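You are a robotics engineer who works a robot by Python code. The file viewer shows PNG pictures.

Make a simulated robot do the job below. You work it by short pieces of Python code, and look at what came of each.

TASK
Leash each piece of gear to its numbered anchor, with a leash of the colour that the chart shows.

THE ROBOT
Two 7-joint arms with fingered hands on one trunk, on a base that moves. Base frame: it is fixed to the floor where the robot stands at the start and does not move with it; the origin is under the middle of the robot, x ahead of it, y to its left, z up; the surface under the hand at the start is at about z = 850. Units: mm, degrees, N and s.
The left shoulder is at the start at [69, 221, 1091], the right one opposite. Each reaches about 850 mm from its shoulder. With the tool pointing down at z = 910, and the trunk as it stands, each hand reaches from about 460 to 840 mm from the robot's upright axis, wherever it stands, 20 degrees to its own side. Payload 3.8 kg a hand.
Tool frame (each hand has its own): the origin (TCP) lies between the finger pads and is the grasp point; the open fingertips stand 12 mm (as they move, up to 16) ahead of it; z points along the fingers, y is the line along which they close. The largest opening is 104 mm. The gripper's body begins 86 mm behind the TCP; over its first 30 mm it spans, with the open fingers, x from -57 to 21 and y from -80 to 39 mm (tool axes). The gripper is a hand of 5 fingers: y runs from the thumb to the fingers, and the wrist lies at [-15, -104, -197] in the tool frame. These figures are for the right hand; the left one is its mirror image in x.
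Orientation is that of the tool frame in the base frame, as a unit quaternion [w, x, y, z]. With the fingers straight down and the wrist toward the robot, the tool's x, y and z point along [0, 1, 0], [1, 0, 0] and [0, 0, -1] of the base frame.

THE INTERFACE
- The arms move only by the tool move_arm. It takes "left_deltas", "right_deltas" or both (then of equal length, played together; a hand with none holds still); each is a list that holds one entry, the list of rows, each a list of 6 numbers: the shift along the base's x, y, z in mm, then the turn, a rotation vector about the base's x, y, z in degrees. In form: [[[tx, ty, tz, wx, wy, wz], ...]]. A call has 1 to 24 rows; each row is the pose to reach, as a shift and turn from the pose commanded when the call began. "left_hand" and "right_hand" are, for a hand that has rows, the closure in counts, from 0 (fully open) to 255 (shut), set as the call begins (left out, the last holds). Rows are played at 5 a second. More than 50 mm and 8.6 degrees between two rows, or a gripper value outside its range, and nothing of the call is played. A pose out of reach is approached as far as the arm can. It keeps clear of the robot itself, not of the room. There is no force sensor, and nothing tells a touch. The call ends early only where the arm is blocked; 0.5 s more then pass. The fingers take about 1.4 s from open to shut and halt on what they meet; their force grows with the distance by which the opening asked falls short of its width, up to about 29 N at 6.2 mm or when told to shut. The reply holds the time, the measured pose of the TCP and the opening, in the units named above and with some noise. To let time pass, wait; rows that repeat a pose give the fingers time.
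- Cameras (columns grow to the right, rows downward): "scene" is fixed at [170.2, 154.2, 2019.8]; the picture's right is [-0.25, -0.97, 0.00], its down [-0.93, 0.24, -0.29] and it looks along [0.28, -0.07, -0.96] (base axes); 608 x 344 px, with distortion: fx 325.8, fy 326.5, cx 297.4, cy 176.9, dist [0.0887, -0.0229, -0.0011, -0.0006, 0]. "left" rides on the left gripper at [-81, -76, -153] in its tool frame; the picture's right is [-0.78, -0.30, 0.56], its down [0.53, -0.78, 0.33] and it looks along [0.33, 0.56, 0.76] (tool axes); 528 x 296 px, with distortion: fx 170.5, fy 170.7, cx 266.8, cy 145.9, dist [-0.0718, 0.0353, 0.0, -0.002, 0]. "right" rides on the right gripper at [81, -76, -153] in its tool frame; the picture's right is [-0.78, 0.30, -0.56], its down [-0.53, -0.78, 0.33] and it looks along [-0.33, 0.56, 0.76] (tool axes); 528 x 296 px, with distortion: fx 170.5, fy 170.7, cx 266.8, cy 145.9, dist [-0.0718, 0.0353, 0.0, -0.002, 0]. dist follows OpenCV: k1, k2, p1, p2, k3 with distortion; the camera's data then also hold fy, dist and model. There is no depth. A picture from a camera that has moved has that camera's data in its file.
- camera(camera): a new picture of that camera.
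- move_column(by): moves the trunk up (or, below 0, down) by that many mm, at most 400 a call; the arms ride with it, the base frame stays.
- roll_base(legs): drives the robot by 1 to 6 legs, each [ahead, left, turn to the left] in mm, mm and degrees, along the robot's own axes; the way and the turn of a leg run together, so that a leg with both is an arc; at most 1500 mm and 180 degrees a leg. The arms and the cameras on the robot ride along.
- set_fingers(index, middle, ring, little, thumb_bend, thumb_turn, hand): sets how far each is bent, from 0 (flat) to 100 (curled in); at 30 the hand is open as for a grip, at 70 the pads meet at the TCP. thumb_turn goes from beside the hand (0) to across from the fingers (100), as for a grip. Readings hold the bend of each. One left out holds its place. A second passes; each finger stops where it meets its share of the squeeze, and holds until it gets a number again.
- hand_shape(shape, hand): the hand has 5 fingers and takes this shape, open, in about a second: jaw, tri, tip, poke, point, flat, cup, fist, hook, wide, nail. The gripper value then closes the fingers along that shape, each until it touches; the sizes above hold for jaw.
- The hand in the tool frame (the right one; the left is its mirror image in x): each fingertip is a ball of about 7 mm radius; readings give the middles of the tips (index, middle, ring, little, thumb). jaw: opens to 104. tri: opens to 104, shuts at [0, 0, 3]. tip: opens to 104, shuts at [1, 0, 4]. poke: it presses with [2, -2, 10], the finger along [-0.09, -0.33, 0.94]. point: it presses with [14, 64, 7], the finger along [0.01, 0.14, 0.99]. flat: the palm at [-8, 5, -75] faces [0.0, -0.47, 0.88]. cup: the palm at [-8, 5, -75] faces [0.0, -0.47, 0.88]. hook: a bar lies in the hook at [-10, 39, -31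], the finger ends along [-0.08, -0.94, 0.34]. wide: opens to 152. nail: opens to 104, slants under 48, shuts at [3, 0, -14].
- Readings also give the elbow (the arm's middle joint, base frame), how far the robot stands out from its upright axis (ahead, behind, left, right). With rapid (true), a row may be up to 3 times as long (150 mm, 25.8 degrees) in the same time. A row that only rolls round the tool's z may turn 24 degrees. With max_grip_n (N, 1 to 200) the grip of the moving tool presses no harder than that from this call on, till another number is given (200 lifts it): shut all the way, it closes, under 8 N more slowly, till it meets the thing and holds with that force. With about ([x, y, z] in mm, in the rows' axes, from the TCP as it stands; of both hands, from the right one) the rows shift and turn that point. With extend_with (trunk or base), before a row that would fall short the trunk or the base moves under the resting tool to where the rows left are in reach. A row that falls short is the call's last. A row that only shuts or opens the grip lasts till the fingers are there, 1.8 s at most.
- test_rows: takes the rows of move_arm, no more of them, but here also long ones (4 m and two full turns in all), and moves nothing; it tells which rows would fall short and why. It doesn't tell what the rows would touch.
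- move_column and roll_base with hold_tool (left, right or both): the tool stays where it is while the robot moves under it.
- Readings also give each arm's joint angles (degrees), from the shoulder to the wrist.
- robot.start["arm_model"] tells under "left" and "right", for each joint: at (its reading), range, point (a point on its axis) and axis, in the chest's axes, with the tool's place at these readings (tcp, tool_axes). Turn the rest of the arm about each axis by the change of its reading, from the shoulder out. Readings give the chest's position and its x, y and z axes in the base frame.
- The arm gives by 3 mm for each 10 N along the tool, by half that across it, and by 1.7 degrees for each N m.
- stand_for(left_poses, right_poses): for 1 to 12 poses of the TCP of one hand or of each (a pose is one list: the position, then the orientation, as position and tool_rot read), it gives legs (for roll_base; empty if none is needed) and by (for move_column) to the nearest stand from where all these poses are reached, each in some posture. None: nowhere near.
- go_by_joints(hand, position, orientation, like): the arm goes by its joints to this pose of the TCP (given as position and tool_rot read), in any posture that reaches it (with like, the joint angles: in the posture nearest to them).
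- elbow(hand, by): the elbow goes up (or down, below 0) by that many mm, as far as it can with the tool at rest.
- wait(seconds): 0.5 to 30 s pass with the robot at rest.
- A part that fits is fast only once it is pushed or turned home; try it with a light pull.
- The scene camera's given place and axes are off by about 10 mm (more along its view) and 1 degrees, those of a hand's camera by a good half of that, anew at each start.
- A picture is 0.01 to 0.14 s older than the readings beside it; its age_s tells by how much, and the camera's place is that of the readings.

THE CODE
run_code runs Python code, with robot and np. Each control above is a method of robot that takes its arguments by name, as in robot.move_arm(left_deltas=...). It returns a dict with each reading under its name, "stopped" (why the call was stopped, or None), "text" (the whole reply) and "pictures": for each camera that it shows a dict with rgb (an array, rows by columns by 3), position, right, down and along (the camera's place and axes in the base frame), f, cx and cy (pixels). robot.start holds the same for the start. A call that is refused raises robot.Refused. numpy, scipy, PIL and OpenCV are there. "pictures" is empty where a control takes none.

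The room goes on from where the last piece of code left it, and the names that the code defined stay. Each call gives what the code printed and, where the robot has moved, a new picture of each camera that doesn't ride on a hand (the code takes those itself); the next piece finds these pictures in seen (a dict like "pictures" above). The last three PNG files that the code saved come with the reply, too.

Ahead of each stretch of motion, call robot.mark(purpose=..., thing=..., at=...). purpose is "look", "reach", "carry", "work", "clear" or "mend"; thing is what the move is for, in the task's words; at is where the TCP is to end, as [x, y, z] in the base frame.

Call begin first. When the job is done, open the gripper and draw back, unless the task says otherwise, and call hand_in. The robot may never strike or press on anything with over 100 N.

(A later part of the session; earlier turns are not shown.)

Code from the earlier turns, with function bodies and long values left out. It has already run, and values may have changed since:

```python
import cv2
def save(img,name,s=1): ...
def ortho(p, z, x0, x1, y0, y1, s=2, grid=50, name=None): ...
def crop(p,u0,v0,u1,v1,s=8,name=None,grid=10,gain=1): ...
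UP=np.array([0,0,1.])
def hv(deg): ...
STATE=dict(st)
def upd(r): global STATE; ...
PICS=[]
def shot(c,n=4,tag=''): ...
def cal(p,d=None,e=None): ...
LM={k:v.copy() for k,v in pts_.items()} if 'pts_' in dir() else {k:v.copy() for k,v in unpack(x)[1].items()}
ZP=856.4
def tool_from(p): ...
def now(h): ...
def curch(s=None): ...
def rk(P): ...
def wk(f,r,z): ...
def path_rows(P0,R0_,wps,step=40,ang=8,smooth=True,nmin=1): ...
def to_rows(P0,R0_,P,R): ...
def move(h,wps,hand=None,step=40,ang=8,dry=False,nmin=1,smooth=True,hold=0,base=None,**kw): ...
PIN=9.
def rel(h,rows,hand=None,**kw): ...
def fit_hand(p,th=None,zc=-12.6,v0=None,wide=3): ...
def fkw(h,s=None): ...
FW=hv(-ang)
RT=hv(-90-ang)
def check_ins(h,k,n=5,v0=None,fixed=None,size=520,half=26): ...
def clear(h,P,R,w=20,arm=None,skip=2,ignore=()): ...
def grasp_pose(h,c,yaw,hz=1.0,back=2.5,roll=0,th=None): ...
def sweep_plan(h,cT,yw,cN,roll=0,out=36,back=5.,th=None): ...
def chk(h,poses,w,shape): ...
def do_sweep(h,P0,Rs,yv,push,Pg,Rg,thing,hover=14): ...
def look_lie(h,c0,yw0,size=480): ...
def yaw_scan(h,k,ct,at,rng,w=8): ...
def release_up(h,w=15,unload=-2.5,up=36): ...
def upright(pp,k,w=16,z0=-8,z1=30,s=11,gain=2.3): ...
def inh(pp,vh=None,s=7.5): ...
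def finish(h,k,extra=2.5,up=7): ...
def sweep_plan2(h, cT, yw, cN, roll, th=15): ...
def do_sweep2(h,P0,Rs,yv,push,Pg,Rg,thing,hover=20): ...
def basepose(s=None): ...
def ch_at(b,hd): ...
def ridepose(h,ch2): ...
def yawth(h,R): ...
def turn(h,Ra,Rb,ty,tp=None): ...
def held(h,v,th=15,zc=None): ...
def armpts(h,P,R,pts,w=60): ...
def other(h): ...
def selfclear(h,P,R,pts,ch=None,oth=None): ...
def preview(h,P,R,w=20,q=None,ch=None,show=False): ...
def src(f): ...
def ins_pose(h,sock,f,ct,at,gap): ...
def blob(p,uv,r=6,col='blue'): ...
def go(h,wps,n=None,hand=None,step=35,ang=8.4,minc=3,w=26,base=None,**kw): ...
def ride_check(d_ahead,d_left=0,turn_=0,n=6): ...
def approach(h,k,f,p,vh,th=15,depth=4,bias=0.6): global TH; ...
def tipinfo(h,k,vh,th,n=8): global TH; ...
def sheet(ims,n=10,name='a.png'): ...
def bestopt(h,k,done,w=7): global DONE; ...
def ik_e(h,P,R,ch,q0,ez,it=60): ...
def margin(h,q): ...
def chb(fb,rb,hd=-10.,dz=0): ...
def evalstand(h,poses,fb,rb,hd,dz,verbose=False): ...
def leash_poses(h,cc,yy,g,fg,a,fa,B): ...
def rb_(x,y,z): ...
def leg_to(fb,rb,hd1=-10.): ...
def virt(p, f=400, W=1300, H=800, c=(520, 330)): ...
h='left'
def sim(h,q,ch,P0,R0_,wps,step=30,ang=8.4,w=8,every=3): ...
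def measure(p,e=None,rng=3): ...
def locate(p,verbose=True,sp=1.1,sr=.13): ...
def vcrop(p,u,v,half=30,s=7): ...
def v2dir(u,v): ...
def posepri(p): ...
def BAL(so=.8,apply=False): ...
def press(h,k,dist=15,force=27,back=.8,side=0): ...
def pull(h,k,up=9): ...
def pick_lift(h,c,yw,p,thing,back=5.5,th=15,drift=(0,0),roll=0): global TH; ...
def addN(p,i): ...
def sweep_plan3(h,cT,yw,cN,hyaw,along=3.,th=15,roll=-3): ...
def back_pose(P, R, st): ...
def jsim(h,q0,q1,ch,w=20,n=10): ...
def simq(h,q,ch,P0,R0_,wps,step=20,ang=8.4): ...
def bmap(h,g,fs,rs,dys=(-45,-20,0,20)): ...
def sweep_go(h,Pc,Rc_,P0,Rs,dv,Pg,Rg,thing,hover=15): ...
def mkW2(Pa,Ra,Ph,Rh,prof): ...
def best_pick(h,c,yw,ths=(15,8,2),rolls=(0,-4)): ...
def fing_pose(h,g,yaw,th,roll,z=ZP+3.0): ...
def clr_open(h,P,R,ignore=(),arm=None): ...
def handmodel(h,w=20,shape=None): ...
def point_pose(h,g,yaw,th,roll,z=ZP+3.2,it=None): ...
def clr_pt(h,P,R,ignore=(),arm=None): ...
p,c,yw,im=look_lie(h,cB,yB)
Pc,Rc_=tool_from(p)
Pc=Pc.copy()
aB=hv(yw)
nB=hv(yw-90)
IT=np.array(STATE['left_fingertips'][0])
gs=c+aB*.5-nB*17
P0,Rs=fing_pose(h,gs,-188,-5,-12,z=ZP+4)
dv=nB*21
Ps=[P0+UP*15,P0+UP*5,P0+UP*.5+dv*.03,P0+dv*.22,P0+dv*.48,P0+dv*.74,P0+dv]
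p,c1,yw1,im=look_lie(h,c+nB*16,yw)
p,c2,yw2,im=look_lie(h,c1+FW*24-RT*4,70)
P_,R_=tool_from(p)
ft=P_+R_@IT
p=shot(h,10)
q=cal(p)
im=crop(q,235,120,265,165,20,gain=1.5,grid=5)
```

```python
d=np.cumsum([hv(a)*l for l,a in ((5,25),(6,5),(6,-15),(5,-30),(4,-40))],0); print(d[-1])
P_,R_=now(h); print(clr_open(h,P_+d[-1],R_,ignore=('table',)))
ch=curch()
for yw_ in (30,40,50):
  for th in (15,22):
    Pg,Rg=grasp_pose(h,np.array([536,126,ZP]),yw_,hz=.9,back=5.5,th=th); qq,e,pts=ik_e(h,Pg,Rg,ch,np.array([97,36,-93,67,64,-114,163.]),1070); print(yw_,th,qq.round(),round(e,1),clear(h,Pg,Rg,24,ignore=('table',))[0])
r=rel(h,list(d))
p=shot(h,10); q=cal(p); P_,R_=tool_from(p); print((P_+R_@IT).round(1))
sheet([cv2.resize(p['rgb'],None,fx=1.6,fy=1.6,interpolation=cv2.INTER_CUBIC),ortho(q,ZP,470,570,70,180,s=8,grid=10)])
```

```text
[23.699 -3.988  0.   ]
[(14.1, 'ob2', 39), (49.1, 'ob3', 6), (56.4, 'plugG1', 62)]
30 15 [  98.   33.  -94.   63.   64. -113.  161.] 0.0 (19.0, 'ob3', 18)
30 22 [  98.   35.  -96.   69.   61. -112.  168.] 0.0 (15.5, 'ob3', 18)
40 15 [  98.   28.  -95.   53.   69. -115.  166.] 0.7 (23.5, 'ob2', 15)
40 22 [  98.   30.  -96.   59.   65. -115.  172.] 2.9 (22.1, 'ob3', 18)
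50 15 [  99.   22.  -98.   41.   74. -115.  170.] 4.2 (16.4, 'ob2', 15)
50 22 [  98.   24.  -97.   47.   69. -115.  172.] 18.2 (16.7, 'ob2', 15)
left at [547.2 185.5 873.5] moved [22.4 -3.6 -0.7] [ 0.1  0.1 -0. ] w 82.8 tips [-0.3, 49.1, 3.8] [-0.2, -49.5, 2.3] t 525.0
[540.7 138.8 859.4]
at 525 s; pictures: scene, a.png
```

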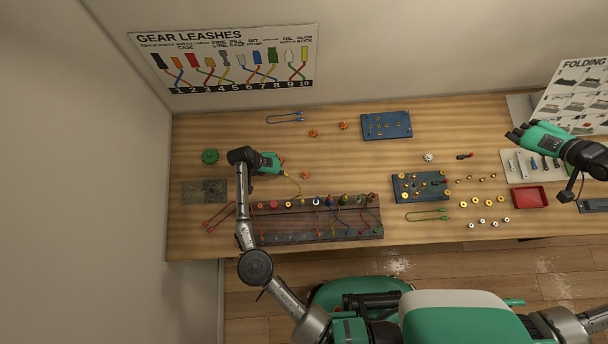

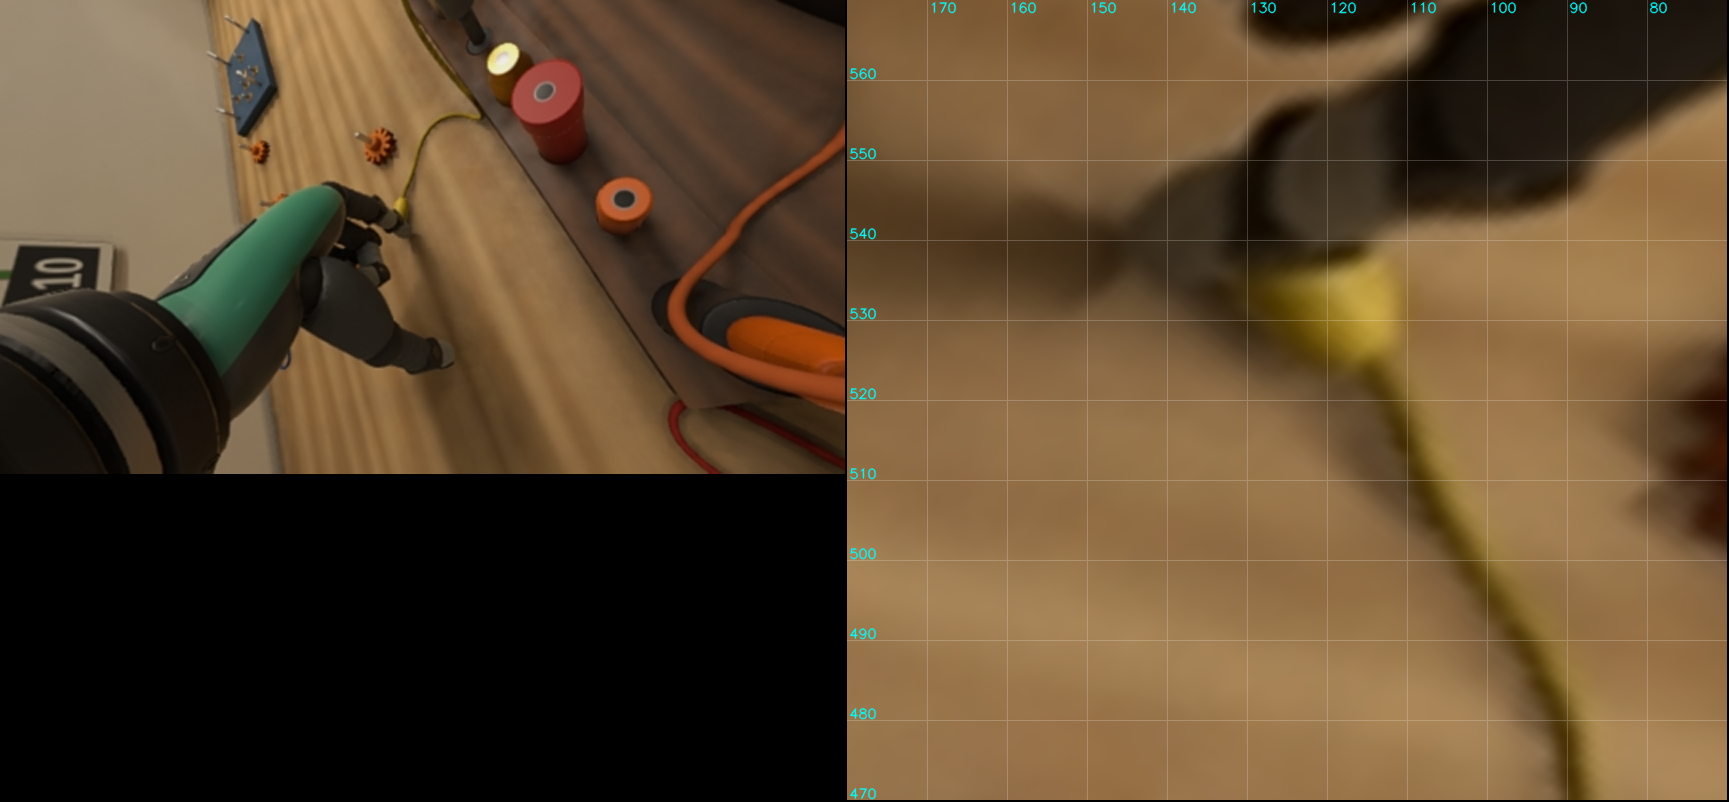

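```python
cB=np.array([534,121.5,ZP]); yB=30; THB=15
Pg,Rg=grasp_pose(h,cB,yB,hz=.9,back=5.5,th=THB); Pb,Rb=now(h)
W3=[(Pb+UP*20+hv(100)*3,turn(h,Rb,Rg,.0,.03)),(Pb+UP*55+FW*4+RT*15,turn(h,Rb,Rg,.12,.2)),(wk(132,115,950),turn(h,Rb,Rg,.45,.55)),(Pg+UP*92+FW*4,turn(h,Rb,Rg,.8,.88)),(Pg+UP*60,turn(h,Rb,Rg,.97,1)),(Pg+UP*42,Rg)]
_=sim(h,np.array(STATE['left_joint angles']),curch(),Pb,Rb,W3+[(Pg,Rg)],w=40,every=2)
P__,R__=path_rows(Pb,Rb,W3+[(Pg,Rg)],35,8.4); ix=np.linspace(0,len(P__)-1,22).round().astype(int)
print(robot.test_rows(left_deltas=[to_rows(Pb,Rb,P__[ix],R__[ix])])['text'][:500])
```

```text
0 [547. 185. 894.] [105.  49. -91.  47. 116. -87. -90.] 0.0 el [-207.   55.] 1099 [(29.6, 'ob2', 33), (45.9, 'table', 2)] 322
2 [548. 175. 919.] [104.  52. -86.  53. 111. -84. -70.] 0.0 el [-216.   46.] 1100 [(44.0, 'ob2', 27), (71.0, 'table', 2)] 322
4 [548. 167. 931.] [103.  55. -82.  60. 107. -79. -50.] 0.0 el [-230.   34.] 1098 [(52.5, 'ob2', 27), (84.6, 'table', 2)] 322
6 [548. 161. 936.] [102.  59. -80.  68. 101. -74. -30.] 0.0 el [-246.   21.] 1095 [(55.5, 'ob2', 2), (77.4, 'G3', 15)] 322
8 [548. 155. 941.] [101.  62. -79.  76.  94. -70.  -8.] 0.0 el [-259.   13.] 1093 [(59.4, 'ob2', 2), (71.5, 'G3', 15)] 322
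10 [547. 149. 946.] [101.  64. -79.  82.  85. -69.  14.] 0.0 el [-267.    8.] 1093 [(64.2, 'ob2', 2), (72.2, 'G3', 15)] 322
12 [547. 143. 949.] [101.  65. -79.  87.  76. -71.  36.] 0.0 el [-269.    6.] 1094 [(68.1, 'ob2', 2), (78.5, 'G3', 15)] 322
14 [544. 137. 946.] [101.  65. -80.  92.  66. -76.  58.] 0.0 el [-268.    7.] 1092 [(67.8, 'ob2', 2), (85.5, 'G3', 15)] 322
16 [541. 132. 943.] [101.  62. -80.  95.  59. -83.  79.] 0.0 el [-259.   13.] 1091 [(67.9, 'ob2', 2), (81.0, 'ob3', 15)] 322
18 [538. 127. 940.] [101.  59. -82.  95.  55. -92.  97.] 0.0 el [-243.   24.] 1092 [(69.1, 'ob2', 2), (69.2, 'ob3', 15)] 322
20 [536. 122. 937.] [ 103.   54.  -84.   93.   54. -101.  114.] 0.0 el [-223.   40.] 1094 [(60.7, 'ob3', 15), (69.1, 'G3', 38)] 322
22 [533. 119. 929.] [ 104.   48.  -88.   88.   56. -108.  130.] 0.0 el [-203.   60.] 1098 [(51.8, 'ob3', 15), (55.4, 'G3', 39)] 322
24 [532. 119. 915.] [ 105.   42.  -93.   80.   60. -113.  145.] 0.0 el [-183.   84.] 1102 [(41.8, 'ob3', 15), (47.2, 'G3', 39)] 322
26 [530. 120. 895.] [ 106.   35.  -98.   69.   68. -115.  158.] 0.3 el [-164.  112.] 1102 [(35.5, 'ob3', 15), (41.8, 'G4', 39)] 322
28 [530. 120. 843.] [ 102.   32. -101.   63.   70. -111.  163.] 0.0 el [-157.  126.] 1084 [(-0.9, 'table', 15), (14.4, 'ob3', 17)] 322
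left hand would fall short: row 18, 19, 20, 21, 22 (row 18: joint 6, 7 at its end (1 is at the shoulder); short by 3.0 mm and 68.0 degrees; another posture of the arm reaches the last pose; with extend_with the robot looks for a place from which the rows are in reach)
left fingertips at the last pose, as now bent (base frame): [[507.0, 163.0, 841.0], [515.0, 106.0, 887.0], [501.0, 95.0, 891.0], [490.0, 88.0, 895.0], [556.0, 77.0, 841.0]]
at 525 s; pictures: scene
```

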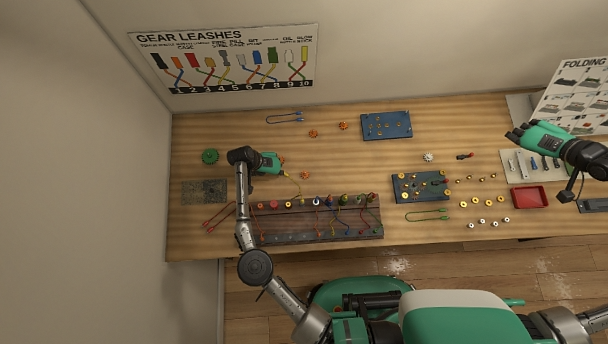

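```python
def tst(h,Pb,Rb,W,n=24,step=35):
    P__,R__=path_rows(Pb,Rb,W,step,8.4); ix=np.linspace(0,len(P__)-1,min(n,len(P__))).round().astype(int)
    t=robot.test_rows(**{h+'_deltas':[to_rows(Pb,Rb,P__[ix],R__[ix])]})['text'].split('\n')[0]; return t[:190]
print(STATE['trunk travel left'] if 'trunk travel left' in STATE else [k for k in STATE if 'trunk' in k])
for yB_,TH_,ro in ((30,15,0),(30,22,0),(22,15,0),(22,20,-3),(15,15,0)):
    Pg,Rg=grasp_pose(h,cB,yB_,hz=.9,back=5.5,th=TH_,roll=ro)
    W3=[(Pb+UP*20+hv(100)*3,turn(h,Rb,Rg,.0,.03)),(Pb+UP*42+FW*2+RT*15,turn(h,Rb,Rg,.12,.3)),(wk(130,115,925),turn(h,Rb,Rg,.45,.8)),(Pg+UP*58+FW*2,turn(h,Rb,Rg,.78,1)),(Pg+UP*34,turn(h,Rb,Rg,.95,1)),(Pg+UP*22,Rg)]
    P__,R__=path_rows(Pb,Rb,W3,35,8.4)
    print(yB_,TH_,ro,preview(h,P__,R__,w=30),tst(h,Pb,Rb,W3+[(Pg,Rg)]))
```

```text
['trunk travel left (down, up)']
30 15 0 (((21.1, 'table', 15), 27), np.float64(2.1), array([ 101.,   33.,  -95.,   64.,   66., -115.,  161.])) left hand would fall short: row 20, 21, 22, 23, 24 (row 20: joint 7 at its end (1 is at the shoulder); short by 2.0 mm and 68.0 degrees; another posture of the arm reaches the last pose; wit
30 22 0 (((21.0, 'table', 15), 27), np.float64(6.0), array([  98.,   35.,  -92.,   70.,   59., -115.,  167.])) left hand would fall short: row 20, 21, 22, 23, 24 (row 20: joint 7 at its end (1 is at the shoulder); short by 1.0 mm and 60.0 degrees; another posture of the arm reaches the last pose; wit
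22 15 0 (((17.4, 'ob3', 15), 26), np.float64(0.3), array([  98.,   37.,  -90.,   71.,   59., -115.,  156.])) left hand would fall short: row 21, 22, 23, 24 (row 21: joint 7 at its end (1 is at the shoulder); short by 2.0 mm and 62.0 degrees; another posture of the arm reaches the last pose; with ex
22 20 -3 (((18.4, 'ob3', 15), 26), np.float64(0.0), array([  93.,   40.,  -83.,   77.,   53., -115.,  159.])) left hand would fall short: row 21, 22, 23, 24 (row 21: joint 7 at its end (1 is at the shoulder); short by 3.0 mm and 53.0 degrees; another posture of the arm reaches the last pose; with ex
15 15 0 (((13.5, 'ob3', 15), 25), np.float64(0.0), array([  96.,   40.,  -87.,   76.,   55., -114.,  151.])) left hand would fall short: row 21, 22, 23, 24 (row 21: joint 7 at its end (1 is at the shoulder); short by 1.0 mm and 67.0 degrees; another posture of the arm reaches the last pose; with ex
at 525 s; pictures: scene
```

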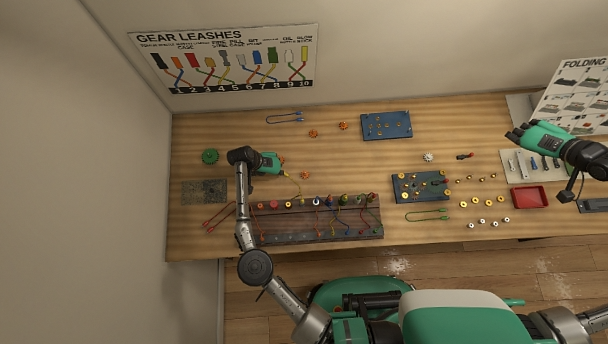

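```python
def unwrap_rows(rows):
    rows=np.array(rows,float); prev=np.zeros(3)
    for r_ in rows:
        v=r_[3:]; n=np.linalg.norm(v)
        if n>1e-6:
            alt=v/n*(n-360)
            if np.linalg.norm(alt-prev)<np.linalg.norm(v-prev): r_[3:]=alt
        prev=r_[3:].copy()
    return rows.tolist()
def tst(h,Pb,Rb,W,n=24,step=35):
    P__,R__=path_rows(Pb,Rb,W,step,8.4); ix=np.linspace(0,len(P__)-1,min(n,len(P__))).round().astype(int)
    t=robot.test_rows(**{h+'_deltas':[unwrap_rows(to_rows(Pb,Rb,P__[ix],R__[ix]))]})['text'].split('\n')[0]; return t[:190]
print(STATE['trunk travel left (down, up)'])
def mk3(Pg,Rg): return [(Pb+UP*20+hv(100)*3,turn(h,Rb,Rg,.0,.03)),(Pb+UP*42+FW*2+RT*15,turn(h,Rb,Rg,.12,.3)),(wk(130,115,925),turn(h,Rb,Rg,.45,.8)),(Pg+UP*58+FW*2,turn(h,Rb,Rg,.76,1)),(Pg+UP*36,turn(h,Rb,Rg,.93,1)),(Pg+UP*24,Rg)]
for yB_,TH_,ro in ((36,15,0),(30,15,0),(30,15,-3),(25,15,0),(22,15,0)):
    Pg,Rg=grasp_pose(h,cB,yB_,hz=.9,back=5.5,th=TH_,roll=ro); W3=mk3(Pg,Rg)
    P__,R__=path_rows(Pb,Rb,W3,35,8.4)
    print(yB_,TH_,ro,preview(h,P__,R__,w=30),tst(h,Pb,Rb,W3+[(Pg,Rg)]))
```

```text
[-176.0, 280.0]
36 15 0 (((22.0, 'ob3', 15), 23), np.float64(2.7), array([ 103.,   30.,  -98.,   59.,   71., -115.,  165.])) every row is in reach
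30 15 0 (((20.6, 'ob3', 15), 23), np.float64(2.4), array([ 101.,   33.,  -95.,   64.,   66., -115.,  161.])) every row is in reach
30 15 -3 (((22.1, 'ob3', 15), 24), np.float64(0.0), array([  99.,   35.,  -91.,   67.,   64., -115.,  162.])) every row is in reach
25 15 0 (((19.2, 'ob3', 15), 23), np.float64(1.8), array([  99.,   35.,  -92.,   69.,   62., -115.,  158.])) every row is in reach
22 15 0 (((18.3, 'ob3', 15), 26), np.float64(0.7), array([  98.,   37.,  -90.,   71.,   59., -115.,  156.])) every row is in reach
at 525 s; pictures: scene
```

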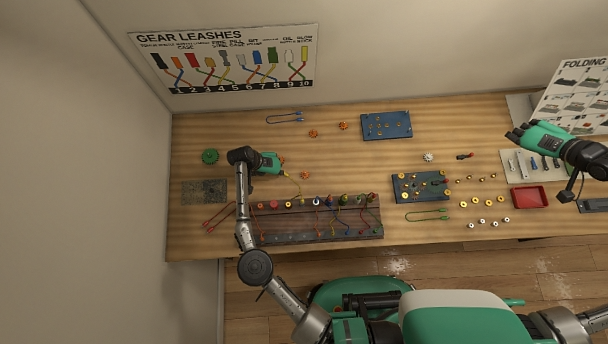

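```python
RO=-2.5; Pg,Rg=grasp_pose(h,cB,28,hz=.9,back=5.5,th=THB,roll=RO); W3=mk3(Pg,Rg)
robot.mark(purpose='reach',thing='free plug of the yellow leash',at=Pg.round(0).tolist())
r=go(h,W3,hand=200,w=30)
p,c,yw,im=look_lie(h,cB,yB); print(np.round(rk(c))); sheet([im,cv2.resize(p['rgb'],None,fx=1.6,fy=1.6)],2)
```

```text
preview 27 (21.1, 'ob3', 15) 23 0.0 [  99.   36.  -90.   68.   63. -115.  161.]
left at [530.9 116.8 867.5] err [ 0.6 -2.5  0.8] [0.1 0.1 0.1] w 22.5 q [110, 34, -109, 68, 78, -108, 164] elbow [256.1, 192.6, 1114.4] t 531.4
lie [537.4 119.6 856.6] 38.4 was [534.  121.5 856.6] 30
[127. 140.]
at 531 s; pictures: scene, a.png
```

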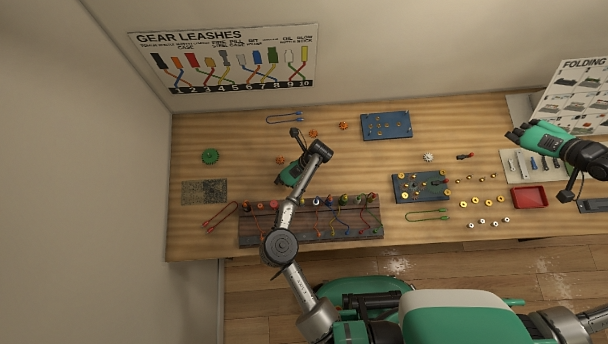

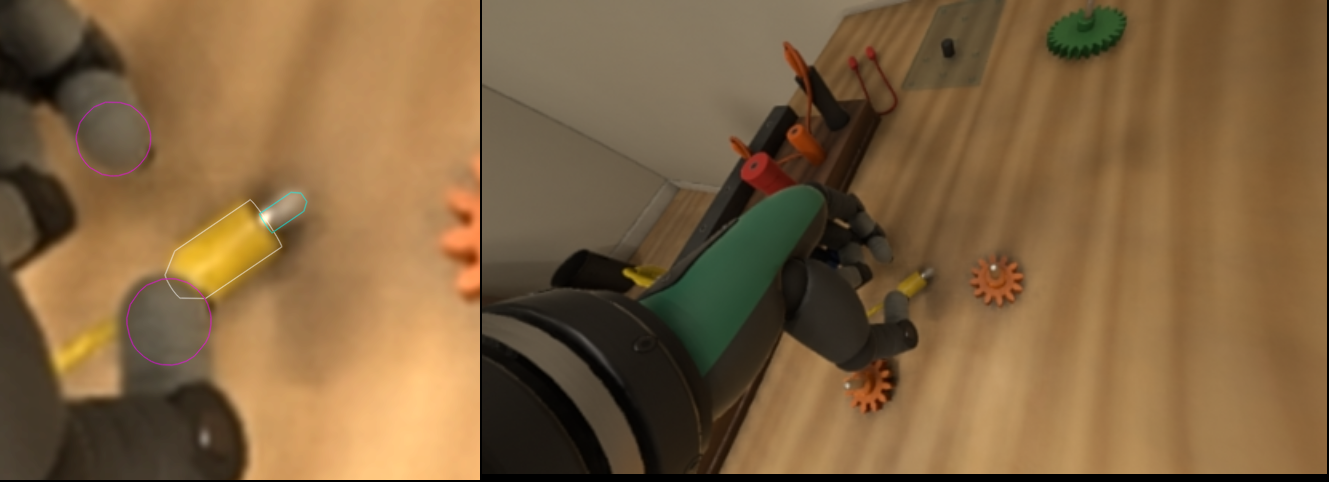

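```python
Pg,Rg=grasp_pose(h,c,35,hz=.9,back=5.5,th=THB,roll=RO); print(clear(h,Pg,Rg,24,ignore=('table',)))
Pn,Rn=now(h); t=tst(h,Pn,Rn,[(Pg+UP*14,Rg),(Pg,Rg),(Pg+UP*45,Rg)],step=10); print(t); assert t.startswith('every')
r=move(h,[(Pg+UP*14,Rg)],step=6,ang=3)
p,c,yw,im=look_lie(h,c,yw); sheet([im],1)
```

```text
[(20.6, 'ob3', 17), (29.3, 'shelf', 40), (29.9, 'ob2', 14)]
every row is in reach
left at [535.8 117.7 856.6] err [ 1.8  0.8 -0.1] [ 0.2  0.2 -0.1] w 22.5 q [108, 30, -109, 60, 80, -108, 167] t 532.5
["left joints allow a turn about the tool's z of: [160.0, -10.0]"]
lie [539.3 121.1 856.6] 38.2 was [537.4 119.6 856.6] 38.4
at 533 s; pictures: scene, a.png
```

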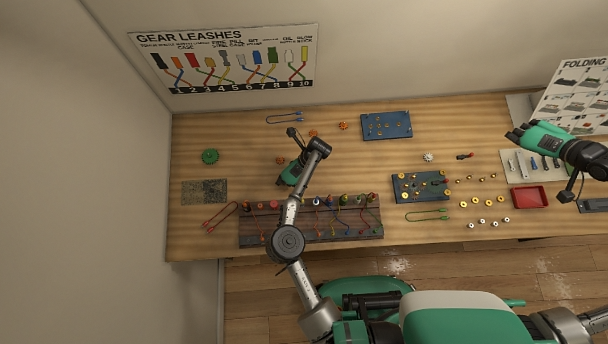

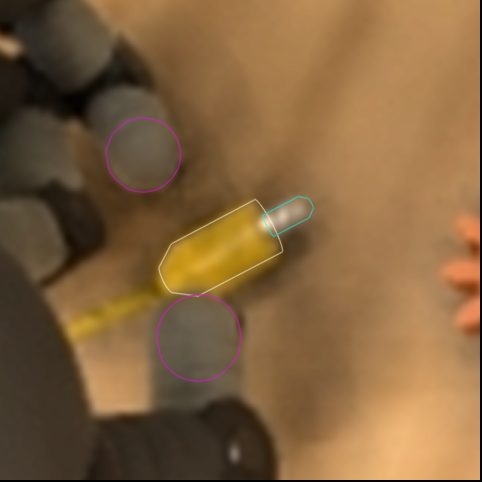

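```python
p,vh=pick_lift(h,c,36,p,'free plug of the yellow leash',back=5.5,th=THB,roll=RO,drift=(-10,-6))
```

```text
left at [535.9 118.6 843.1] err [-0.1  0.2  0.4] [-0.4 -0.4 -0.2] w 22.3 q [106, 30, -109, 60, 80, -107, 168] t 533.4
["left joints allow a turn about the tool's z of: [150.0, -10.0]"]
left at [535.8 118.5 842.9] moved [-0.  -0.  -0.2] [-0.1  0.  -0. ] w 7.0 tips [-4.0, 9.1, -13.7] [-2.8, -12.5, -15.0] t 535.0
left at [525.8 114.2 888.9] moved [-10.   -4.3  46. ] [0.2 0.1 0. ] w 5.5 tips [-4.0, 9.0, -13.2] [-2.8, -12.5, -15.0] t 536.5
in hand [-7.1 -3.8 -1. ] [-5.5 -2.2 -9.8]
at 537 s; pictures: scene, a.png
```

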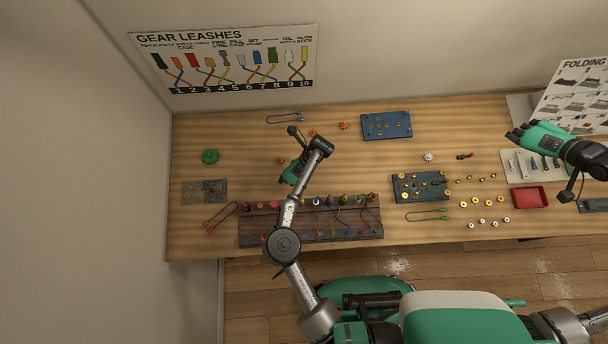

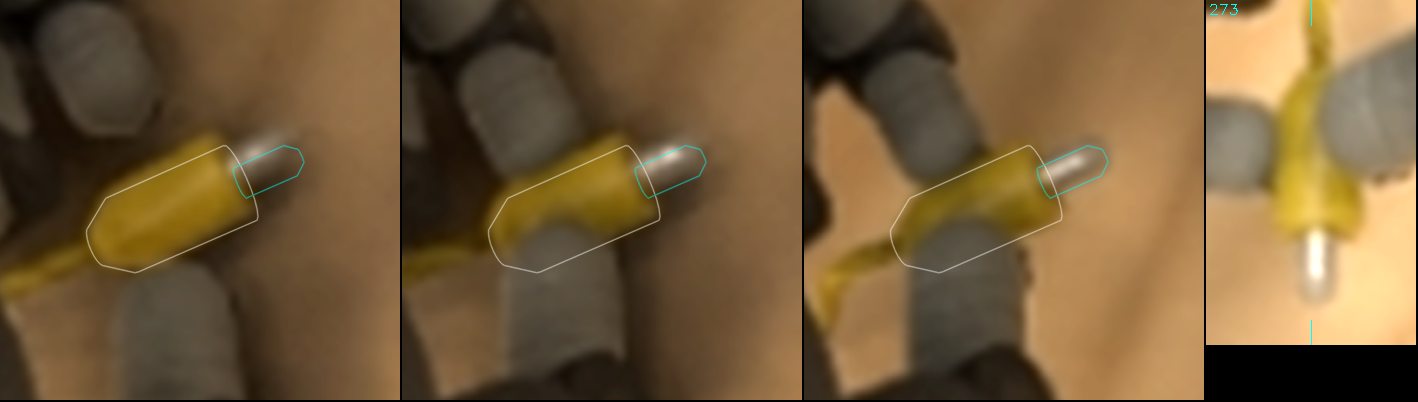

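```python
p=shot(h,12); v_=fit_hand(p,th=THB,v0=[-7.3,-2.6,0],wide=2)[2]; print(v_,held(h,v_,THB))
ct,at=held(h,np.array([-7.3,-2.8,-1]),THB)
P_,R_=now(h); q0_=np.array(STATE['left_joint angles'])
for x in yaw_scan(h,'A4',ct,at,range(-25,16,10)): print(x)
for F in (-12,-2):
  Ph,Rh=ins_pose(h,LM['A4'],F,ct,at,PIN+36)
  W=[(P_+[-2,-4,34],turn(h,R_,Rh,.1,.02)),(wk(118,165,975),turn(h,R_,Rh,.35,.08)),(wk(114,178,1030),turn(h,R_,Rh,.65,.25)),(wk(108,184,1068),turn(h,R_,Rh,.88,.5)),(wk(100,186,1085),turn(h,R_,Rh,1,.75))]
  o1=simq(h,q0_,curch(),P_,R_,W); print(o1)
  for st in ((-585,482,-10),(-610,482,-10),(-635,482,-10)):
   for ez in (None,1000):
    ch2=chb(*st); c1,C1=curch(); T=ch2[1]@C1.T; Pa=T@(W[-1][0]-c1)+ch2[0]; Ra=T@W[-1][1]; qq=np.array(o1[0],float)
    if ez: qq=ik_e(h,Pa,Ra,ch2,qq,ez)[0]
    W2=[(wk(-55,168,1070),turn(h,Ra,Rh,1,.5)),(wk(-98,152,1015),Rh),(Ph+UP*22+RT*2,Rh),(Ph,Rh)]
    print(F,st,ez,np.round(rk(Pa)),qq.round(),simq(h,qq,ch2,Pa,Ra,W2+[(Ph-UP*45,Rh)]))
sheet([inh(p),crop(p,235,150,290,195,14,gain=2)])
```

```text
[-7.066 -3.751 -0.944] (array([-5.449, -2.208, -9.8  ]), array([-0.966, -0.016,  0.259]))
(-25, [(24.7, 'board'), (34.3, 'plugA2')])
(-15, [(24.7, 'board'), (34.7, 'table')])
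(-5, [(24.7, 'board'), (34.7, 'table')])
(5, [(24.7, 'board'), (34.7, 'table')])
(15, [(24.7, 'board'), (34.2, 'plugA6')])
([97, 78, -64, 103, 116, -53, -88], 4, 196, 0, 1098)
-12 (-585, 482, -10) None [  1. 188.] [ 97.  78. -64. 103. 116. -53. -88.] ([144, 123, -144, 122, 133, -32, -153], 3, 186, 0, 977)
-12 (-585, 482, -10) 1000 [  1. 188.] [ 57.  57.  -9. 103.  93. -75. -82.] ([-6, 24, 34, 122, 95, -64, -134], 15, 217, 0, 837)
-12 (-610, 482, -10) None [-24. 188.] [ 97.  78. -64. 103. 116. -53. -88.] ([147, 116, -147, 118, 140, -28, -157], 0, 186, 9, 993)
-12 (-610, 482, -10) 1000 [-24. 188.] [ 57.  57.  -9. 103.  93. -75. -82.] ([-2, 28, 30, 118, 95, -61, -133], 20, 220, 0, 842)
-12 (-635, 482, -10) None [-49. 188.] [ 97.  78. -64. 103. 116. -53. -88.] ([146, 106, -147, 114, 159, -24, -171], 0, 186, 30, 1030)
-12 (-635, 482, -10) 1000 [-49. 188.] [ 57.  57.  -9. 103.  93. -75. -82.] ([2, 31, 26, 114, 95, -59, -133], 24, 224, 0, 848)
([102, 80, -69, 109, 103, -48, -70], 4, 194, 0, 1102)
-2 (-585, 482, -10) None [  1. 188.] [102.  80. -69. 109. 103. -48. -70.] ([138, 123, -142, 129, 122, -16, -141], 5, 186, 0, 989)
-2 (-585, 482, -10) 1000 [  1. 188.] [ 56.  59.  -9. 109.  83. -71. -69.] ([-12, 25, 32, 129, 86, -51, -126], 8, 211, 0, 845)
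-2 (-610, 482, -10) None [-24. 188.] [102.  80. -69. 109. 103. -48. -70.] ([143, 117, -147, 125, 125, -14, -142], 0, 186, 0, 996)
-2 (-610, 482, -10) 1000 [-24. 188.] [ 56.  59.  -9. 109.  83. -71. -69.] ([-10, 30, 28, 125, 86, -46, -124], 12, 214, 0, 854)
-2 (-635, 482, -10) None [-49. 188.] [102.  80. -69. 109. 103. -48. -70.] ([147, 110, -147, 121, 135, -10, -149], 0, 186, 43, 1013)
-2 (-635, 482, -10) 1000 [-49. 188.] [ 56.  59.  -9. 109.  83. -71. -69.] ([-6, 35, 23, 121, 86, -43, -122], 17, 217, 0, 863)
at 537 s; pictures: a.png
```

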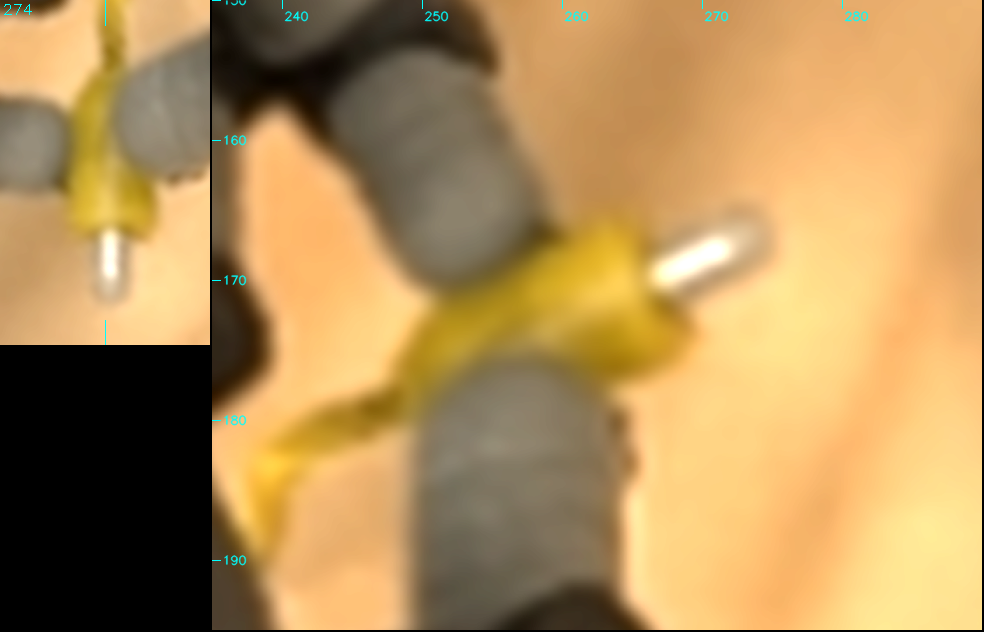

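```python
vh=np.array([-7.3,-2.4,-1.]); ct,at=held(h,vh,THB); F=-11
Ph,Rh=ins_pose(h,LM['A4'],F,ct,at,PIN+36)
W=[(P_+[-2,-4,34],turn(h,R_,Rh,.1,.02)),(wk(118,165,975),turn(h,R_,Rh,.35,.08)),(wk(114,178,1030),turn(h,R_,Rh,.65,.25)),(wk(108,184,1066),turn(h,R_,Rh,.88,.5)),(wk(100,184,1080),turn(h,R_,Rh,1,.75))]
robot.mark(purpose='carry',thing='yellow leash plug to anchor 4',at=Ph.round(0).tolist())
r=go(h,W,step=30,ang=8.4,w=7)
rc=ride_check(-120,0,0,3); print(rc); assert min(x[0] for o in rc for x in o)>25
r=upd(robot.roll_base(legs=[[-120,0,0]])); print(r['robot x, y, heading'],rk(basepose()[0]),r['left_joint angles'],r['left_elbow'])
p=shot(h,5); locate(p); print(fit_hand(p,th=THB,v0=vh)[2])
Pa,Ra=now(h); W2=[(wk(-58,168,1066),turn(h,Ra,Rh,1,.5)),(wk(-98,152,1015),Rh),(Ph+UP*22+RT*2,Rh),(Ph,Rh)]
q=np.array(STATE['left_joint angles'])
print(simq(h,q,curch(),Pa,Ra,W2+[(Ph-UP*45,Rh)]))
for ez in (1060,1030,1000):
    qq=ik_e(h,Pa,Ra,curch(),q,ez)[0]; print(ez,qq.round(),simq(h,qq,curch(),Pa,Ra,W2+[(Ph-UP*45,Rh)]))
save(p['rgb'],'b.png',2)
```

```text
preview 29 (38.8, 'ob3', 15) 0 0.0 [ 94.  79. -62. 104. 115. -52. -87.]
left at [ 502.9   81.5 1078.1] err [-0.3  0.3 -1.9] [-0.3 -0.1  0.1] w 4.9 q [118, 81, -88, 104, 120, -48, -90] elbow [98.2, 367.7, 1113.2] t 543.6
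[[(230.2, 'gearbox', 3), (124.0, 'plugG5', 1)], [(230.3, 'gearbox', 3), (116.5, 'plugG5', 0)], [(230.5, 'gearbox', 3), (120.5, 'plugG5', 0)]]
[-244.7, -84.7, -10.0] (np.float64(-605.9047793016841), np.float64(479.73092870396493)) [117.7, 80.6, -88.4, 104.4, 120.0, -48.2, -89.7] [-15.6, 384.1, 1116.2]
locate ['A5', 'G8', 'G9', 'G10'] rms 0.59 shift [ 0.4 -0.5 -1.4] prior [ 0.8  1.9 -0.9] cam shift [ 0.53 -0.24 -1.29 -0.09 -0.01 -0.01]
[-7.635 -4.111 -0.075]
([147, 118, -147, 120, 136, -27, -154], 0, 184, 6, 987)
1060 [ 69.  74. -32. 105. 106. -58. -84.] ([147, 117, -147, 120, 138, -27, -155], 0, 185, 3, 990)
1030 [ 59.  67. -18. 105. 100. -65. -82.] ([-6, 31, 30, 120, 96, -57, -133], 18, 188, 0, 851)
1000 [ 55.  59.  -9. 105.  93. -72. -81.] ([-4, 28, 30, 120, 94, -60, -133], 18, 214, 0, 843)
at 547 s; pictures: scene, b.png
```

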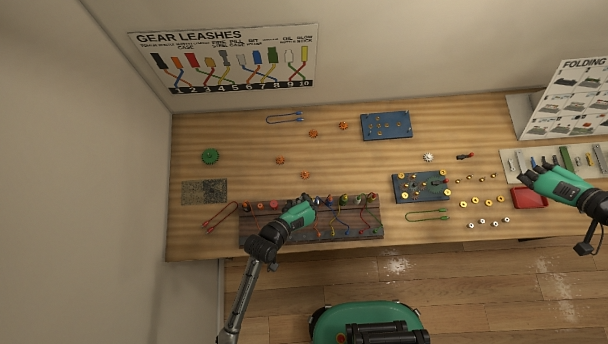

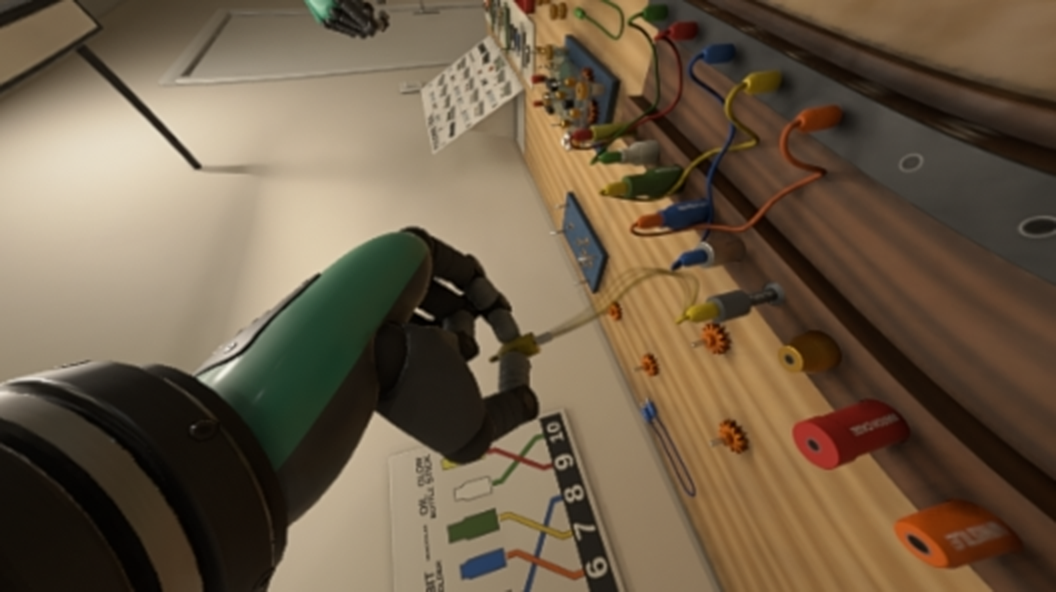

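```python
r=upd(robot.elbow(hand=h,by=-105.)); print(r['left_elbow'],r['left_joint angles'])
Pa,Ra=now(h); W2=[(wk(-58,166,1066),turn(h,Ra,Rh,1,.5)),(wk(-98,150,1015),Rh),(Ph+UP*22+RT*2,Rh),(Ph,Rh)]
o=simq(h,np.array(STATE['left_joint angles']),curch(),Pa,Ra,W2+[(Ph-UP*45,Rh)]); print(o); assert o[0][1]<70
r=go(h,W2,step=20,ang=6,w=7)
TH=THB
p,c_,a_,v_,im=check_ins(h,'A4',v0=vh,size=500,half=34)
sheet([im,cv2.resize(p['rgb'],None,fx=1.7,fy=1.7,interpolation=cv2.INTER_CUBIC),inh(p)],3,'d.png')
```

```text
[22.4, 355.1, 1015.1] [56.1, 62.9, -12.4, 104.4, 96.3, -68.8, -81.9]
([-5, 29, 30, 119, 95, -58, -133], 18, 203, 0, 848)
preview 10 (49.4, 'rail', 15) 9 0.0 [  -3.   33.   32.  123.   95.  -59. -125.]
left at [317.1 154.8 937.9] err [ 1.1  0.2 -1.1] [0.  0.2 0. ] w 5.2 q [-4, 35, 32, 123, 97, -57, -125] elbow [-146.4, 307.9, 866.6] t 552.1
locate ['G2', 'N2', 'N3', 'G4', 'N4', 'G5', 'N5', 'G6', 'N6', 'G7', 'N7', 'G8', 'G9', 'G10'] rms 0.24 shift [-0.9  0.4  1.8] prior [-0.9  1.1  0.1] cam shift [-0.52  0.77  1.47 -0.1   0.17  0.06]
A4 fit [-8.1 -3.5 -4.4] tip-sock: depth -3.4 left 2.3 up 35.7 lean depth -1.6 left 2.9
at 552 s; pictures: scene, d.png
```

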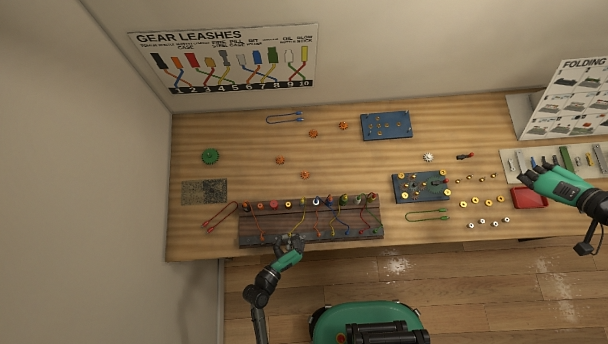

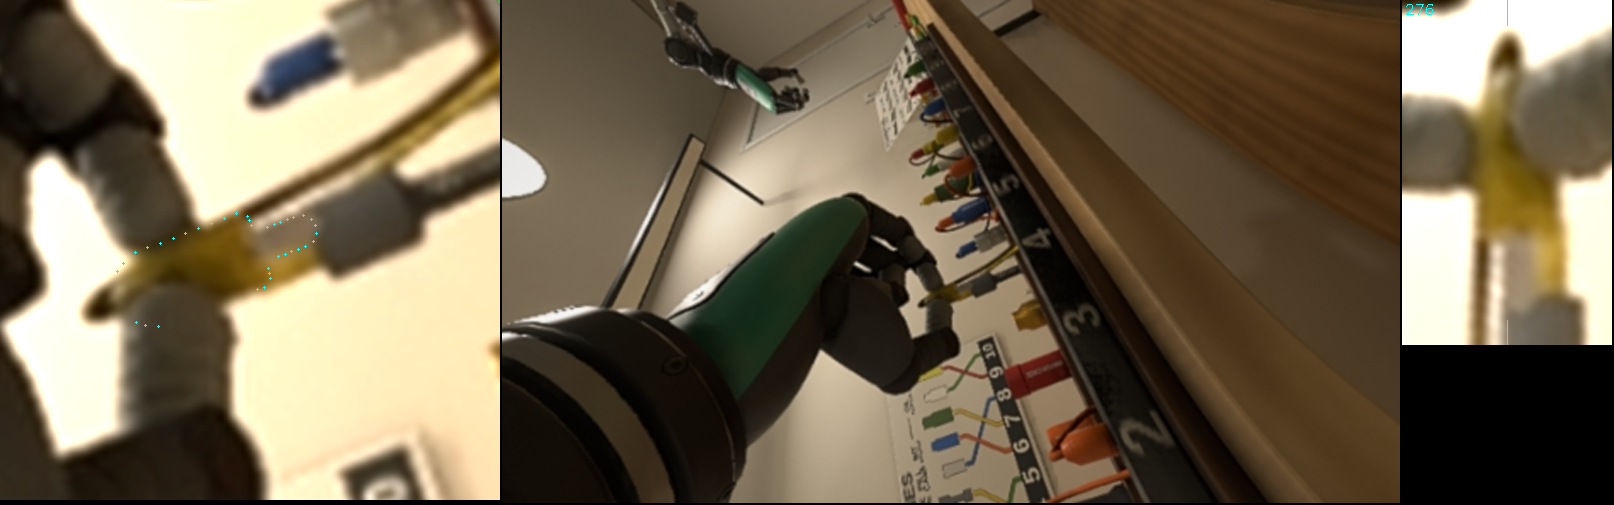

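```python
vh=np.array([-7.9,-3.5,-2.5])
P_,R_,q=locate(p,False); ct,at=held(h,vh,THB); print(ct)
los=(LM['A4']-q['position'])*[1,1,0]; los/=np.linalg.norm(los)
Pi,Ri=ins_pose(h,LM['A4']-los*.2,F,ct,at,PIN+5.5)
r=move(h,[(Pi+UP*13,Ri),(Pi,Ri)],step=10,ang=3,base=(P_,R_))
p,v_,los,lat=tipinfo(h,'A4',vh,THB)
sheet([inh(PICS[-2]),inh(p),upright(p,'A4',w=16,z0=-8,z1=34,s=16,gain=1.9),crop(p,235,145,295,200,12,gain=1.9)],10)
```

```text
[-6.3   -1.952 -9.8  ]
left at [314.6 154.  906.7] err [ 0.  -0.6 -2.1] [-0.  -0.3 -0. ] w 5.2 q [-6, 31, 31, 120, 98, -57, -131] t 553.5
["left joints allow a turn about the tool's z of: [240.0, -90.0]"]
locate ['N2', 'G3', 'N3', 'G4', 'N4', 'N5', 'G6', 'N6', 'G7', 'N7', 'G8', 'G9'] rms 0.32 shift [-0.3  0.7  2.5] prior [-0.2  0.6  1. ] cam shift [-0.01  1.15  2.55 -0.16  0.07  0.12]
loc [314.3 154.7 909.2] depth -1.4 left -0.5 up 1.0
cam [314.6 154.  906.7] depth -0.8 left -0.9 up -1.5
read [315.2 154.1 908.2] depth -0.3 left -0.4 up 0.0
fk [313.3 155.8 908. ] depth -2.9 left -0.2 up -0.2
fit [-12.3  -4.6   0.3] held [-10.8  -3.   -9.8] tips [-3.1, 8.7, -13.0] [-2.8, -12.5, -15.0] los [ 0.8 -0.6  0. ] cam [162. 266. 859.]
at 554 s; pictures: scene, a.png
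```

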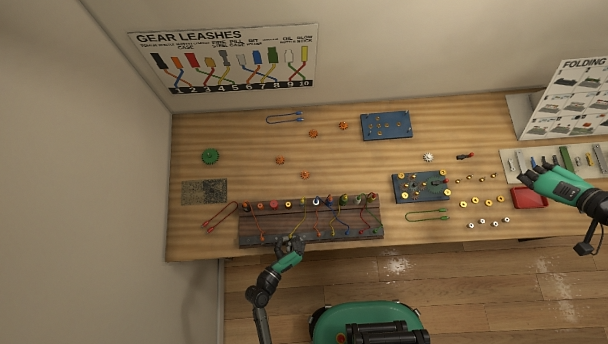

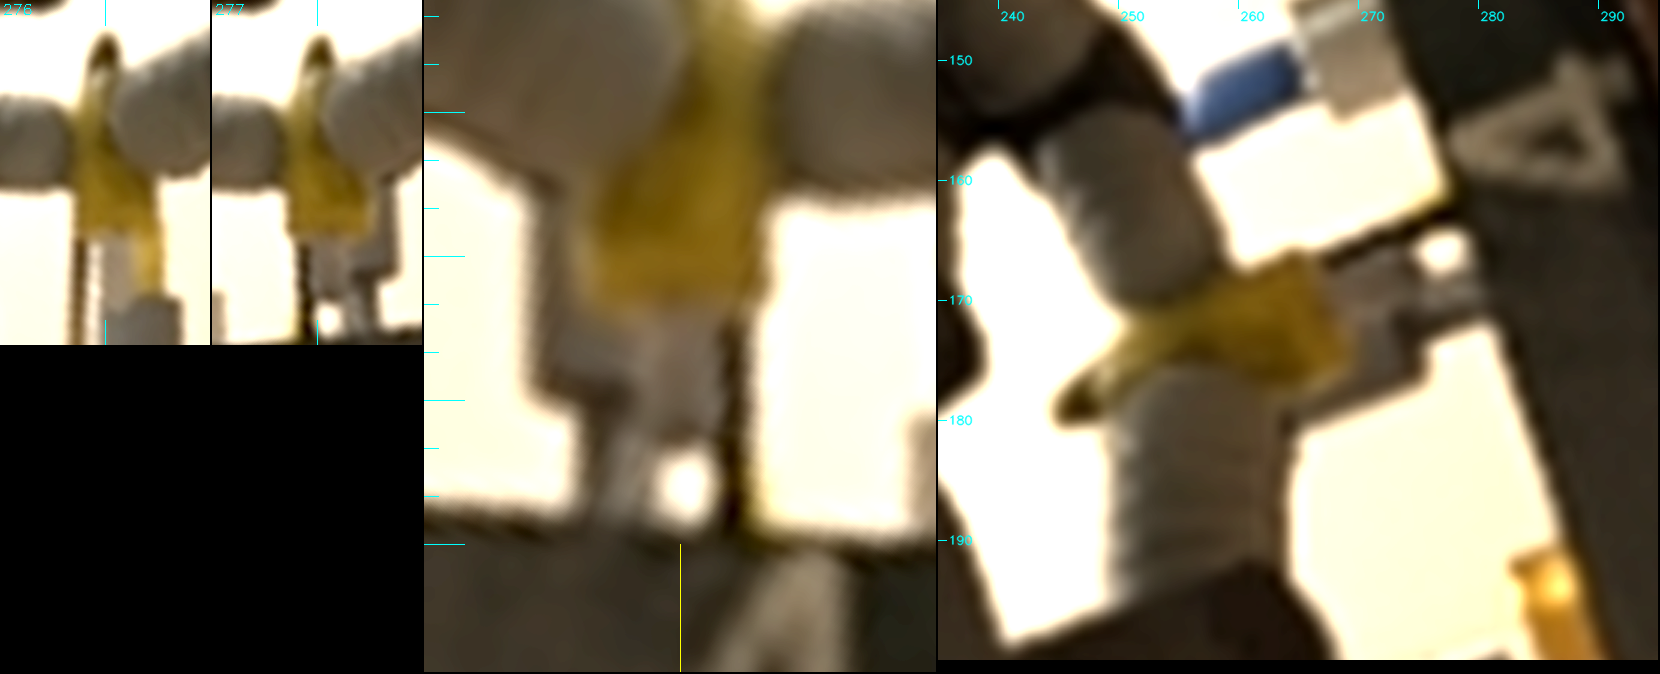

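```python
P_,R_,q=p['loc']; ct,at=held(h,vh,THB); d=P_+R_@(ct+at*18)-LM['A4']; print('depth',d@los,'left',d@lat,'up',d[2])
robot.mark(purpose='work',thing='leash plug into anchor 4',at=[314,155,891])
s_=-los*(d@los+.1)
r=rel(h,[s_-UP*3,s_-UP*5.5,s_-UP*7.7,s_-UP*9.8],max_grip_n=12)
p=shot(h,8); print(locate(p)[0].round(1))
sheet([inh(PICS[-2]),inh(p),upright(p,'A4',w=16,z0=-8,z1=34,s=16,gain=2.2)],10)
```

```text
depth -0.4324452434797975 left -0.01835300015246368 up 5.8673247796988335
left at [315.4 154.4 898.2] moved [ 0.8  0.4 -8.5] [ 0.1 -0.1  0. ] w 4.2 tips [-3.1, 8.7, -13.0] [-2.8, -12.5, -15.0] t 554.6
locate ['G3', 'N3', 'G4', 'N4', 'N5', 'N6', 'N7', 'G9'] rms 0.35 shift [-1.4  1.3  2.4] prior [-0.9  0.7  0.8] cam shift [-1.18  1.62  2.35 -0.1   0.09  0.14]
[314.1 155.8 900.3]
at 555 s; pictures: scene, a.png
```

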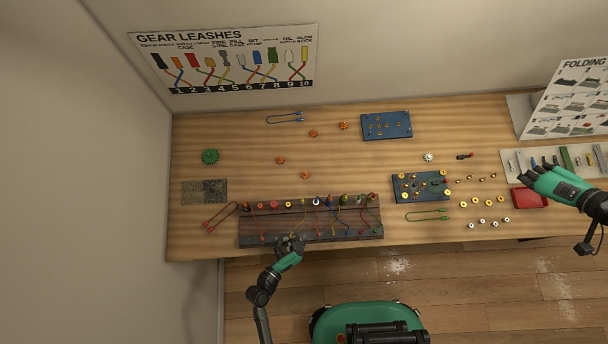

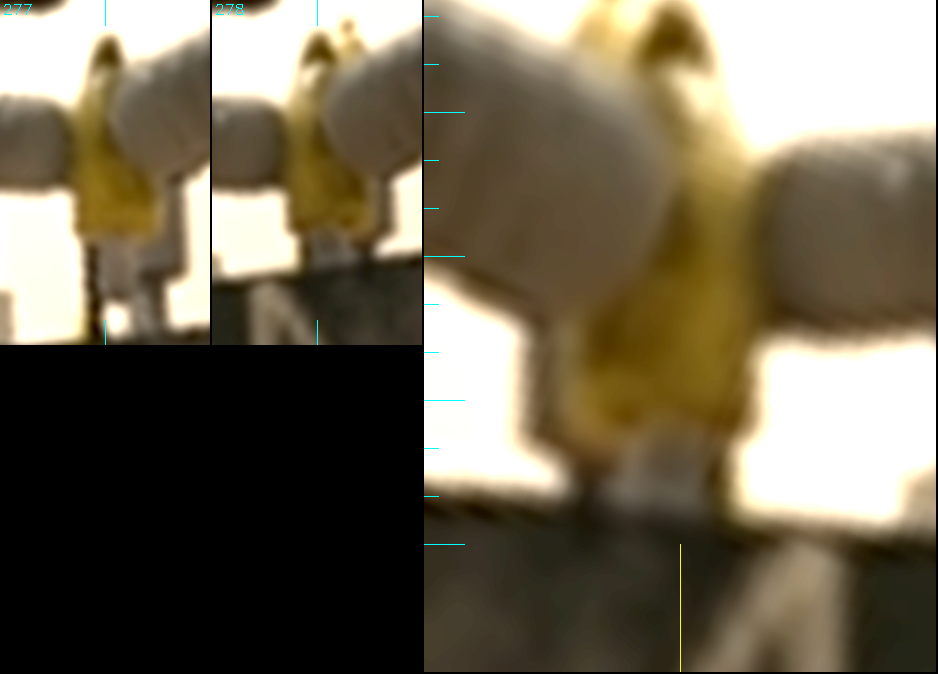

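```python
p=press(h,'A4',13.5,force=27,back=.6,side=-.9)
```

```text
left at [314.7 154.4 889.5] moved [-0.8 -0.  -8.4] [ 0.2 -0.1  0.2] w 3.1 tips [-3.1, 8.7, -13.0] [-0.6, -11.4, -14.6] t 556.7
locate ['G3', 'N3', 'N4', 'N5', 'N6', 'N7'] rms 0.32 shift [-1.   0.8  2.7] prior [-0.6  0.6  0.9] cam shift [-0.72  1.15  2.61 -0.11  0.11  0.17]
[313.7 155.2 892.2]
at 557 s; pictures: scene, a.png
```

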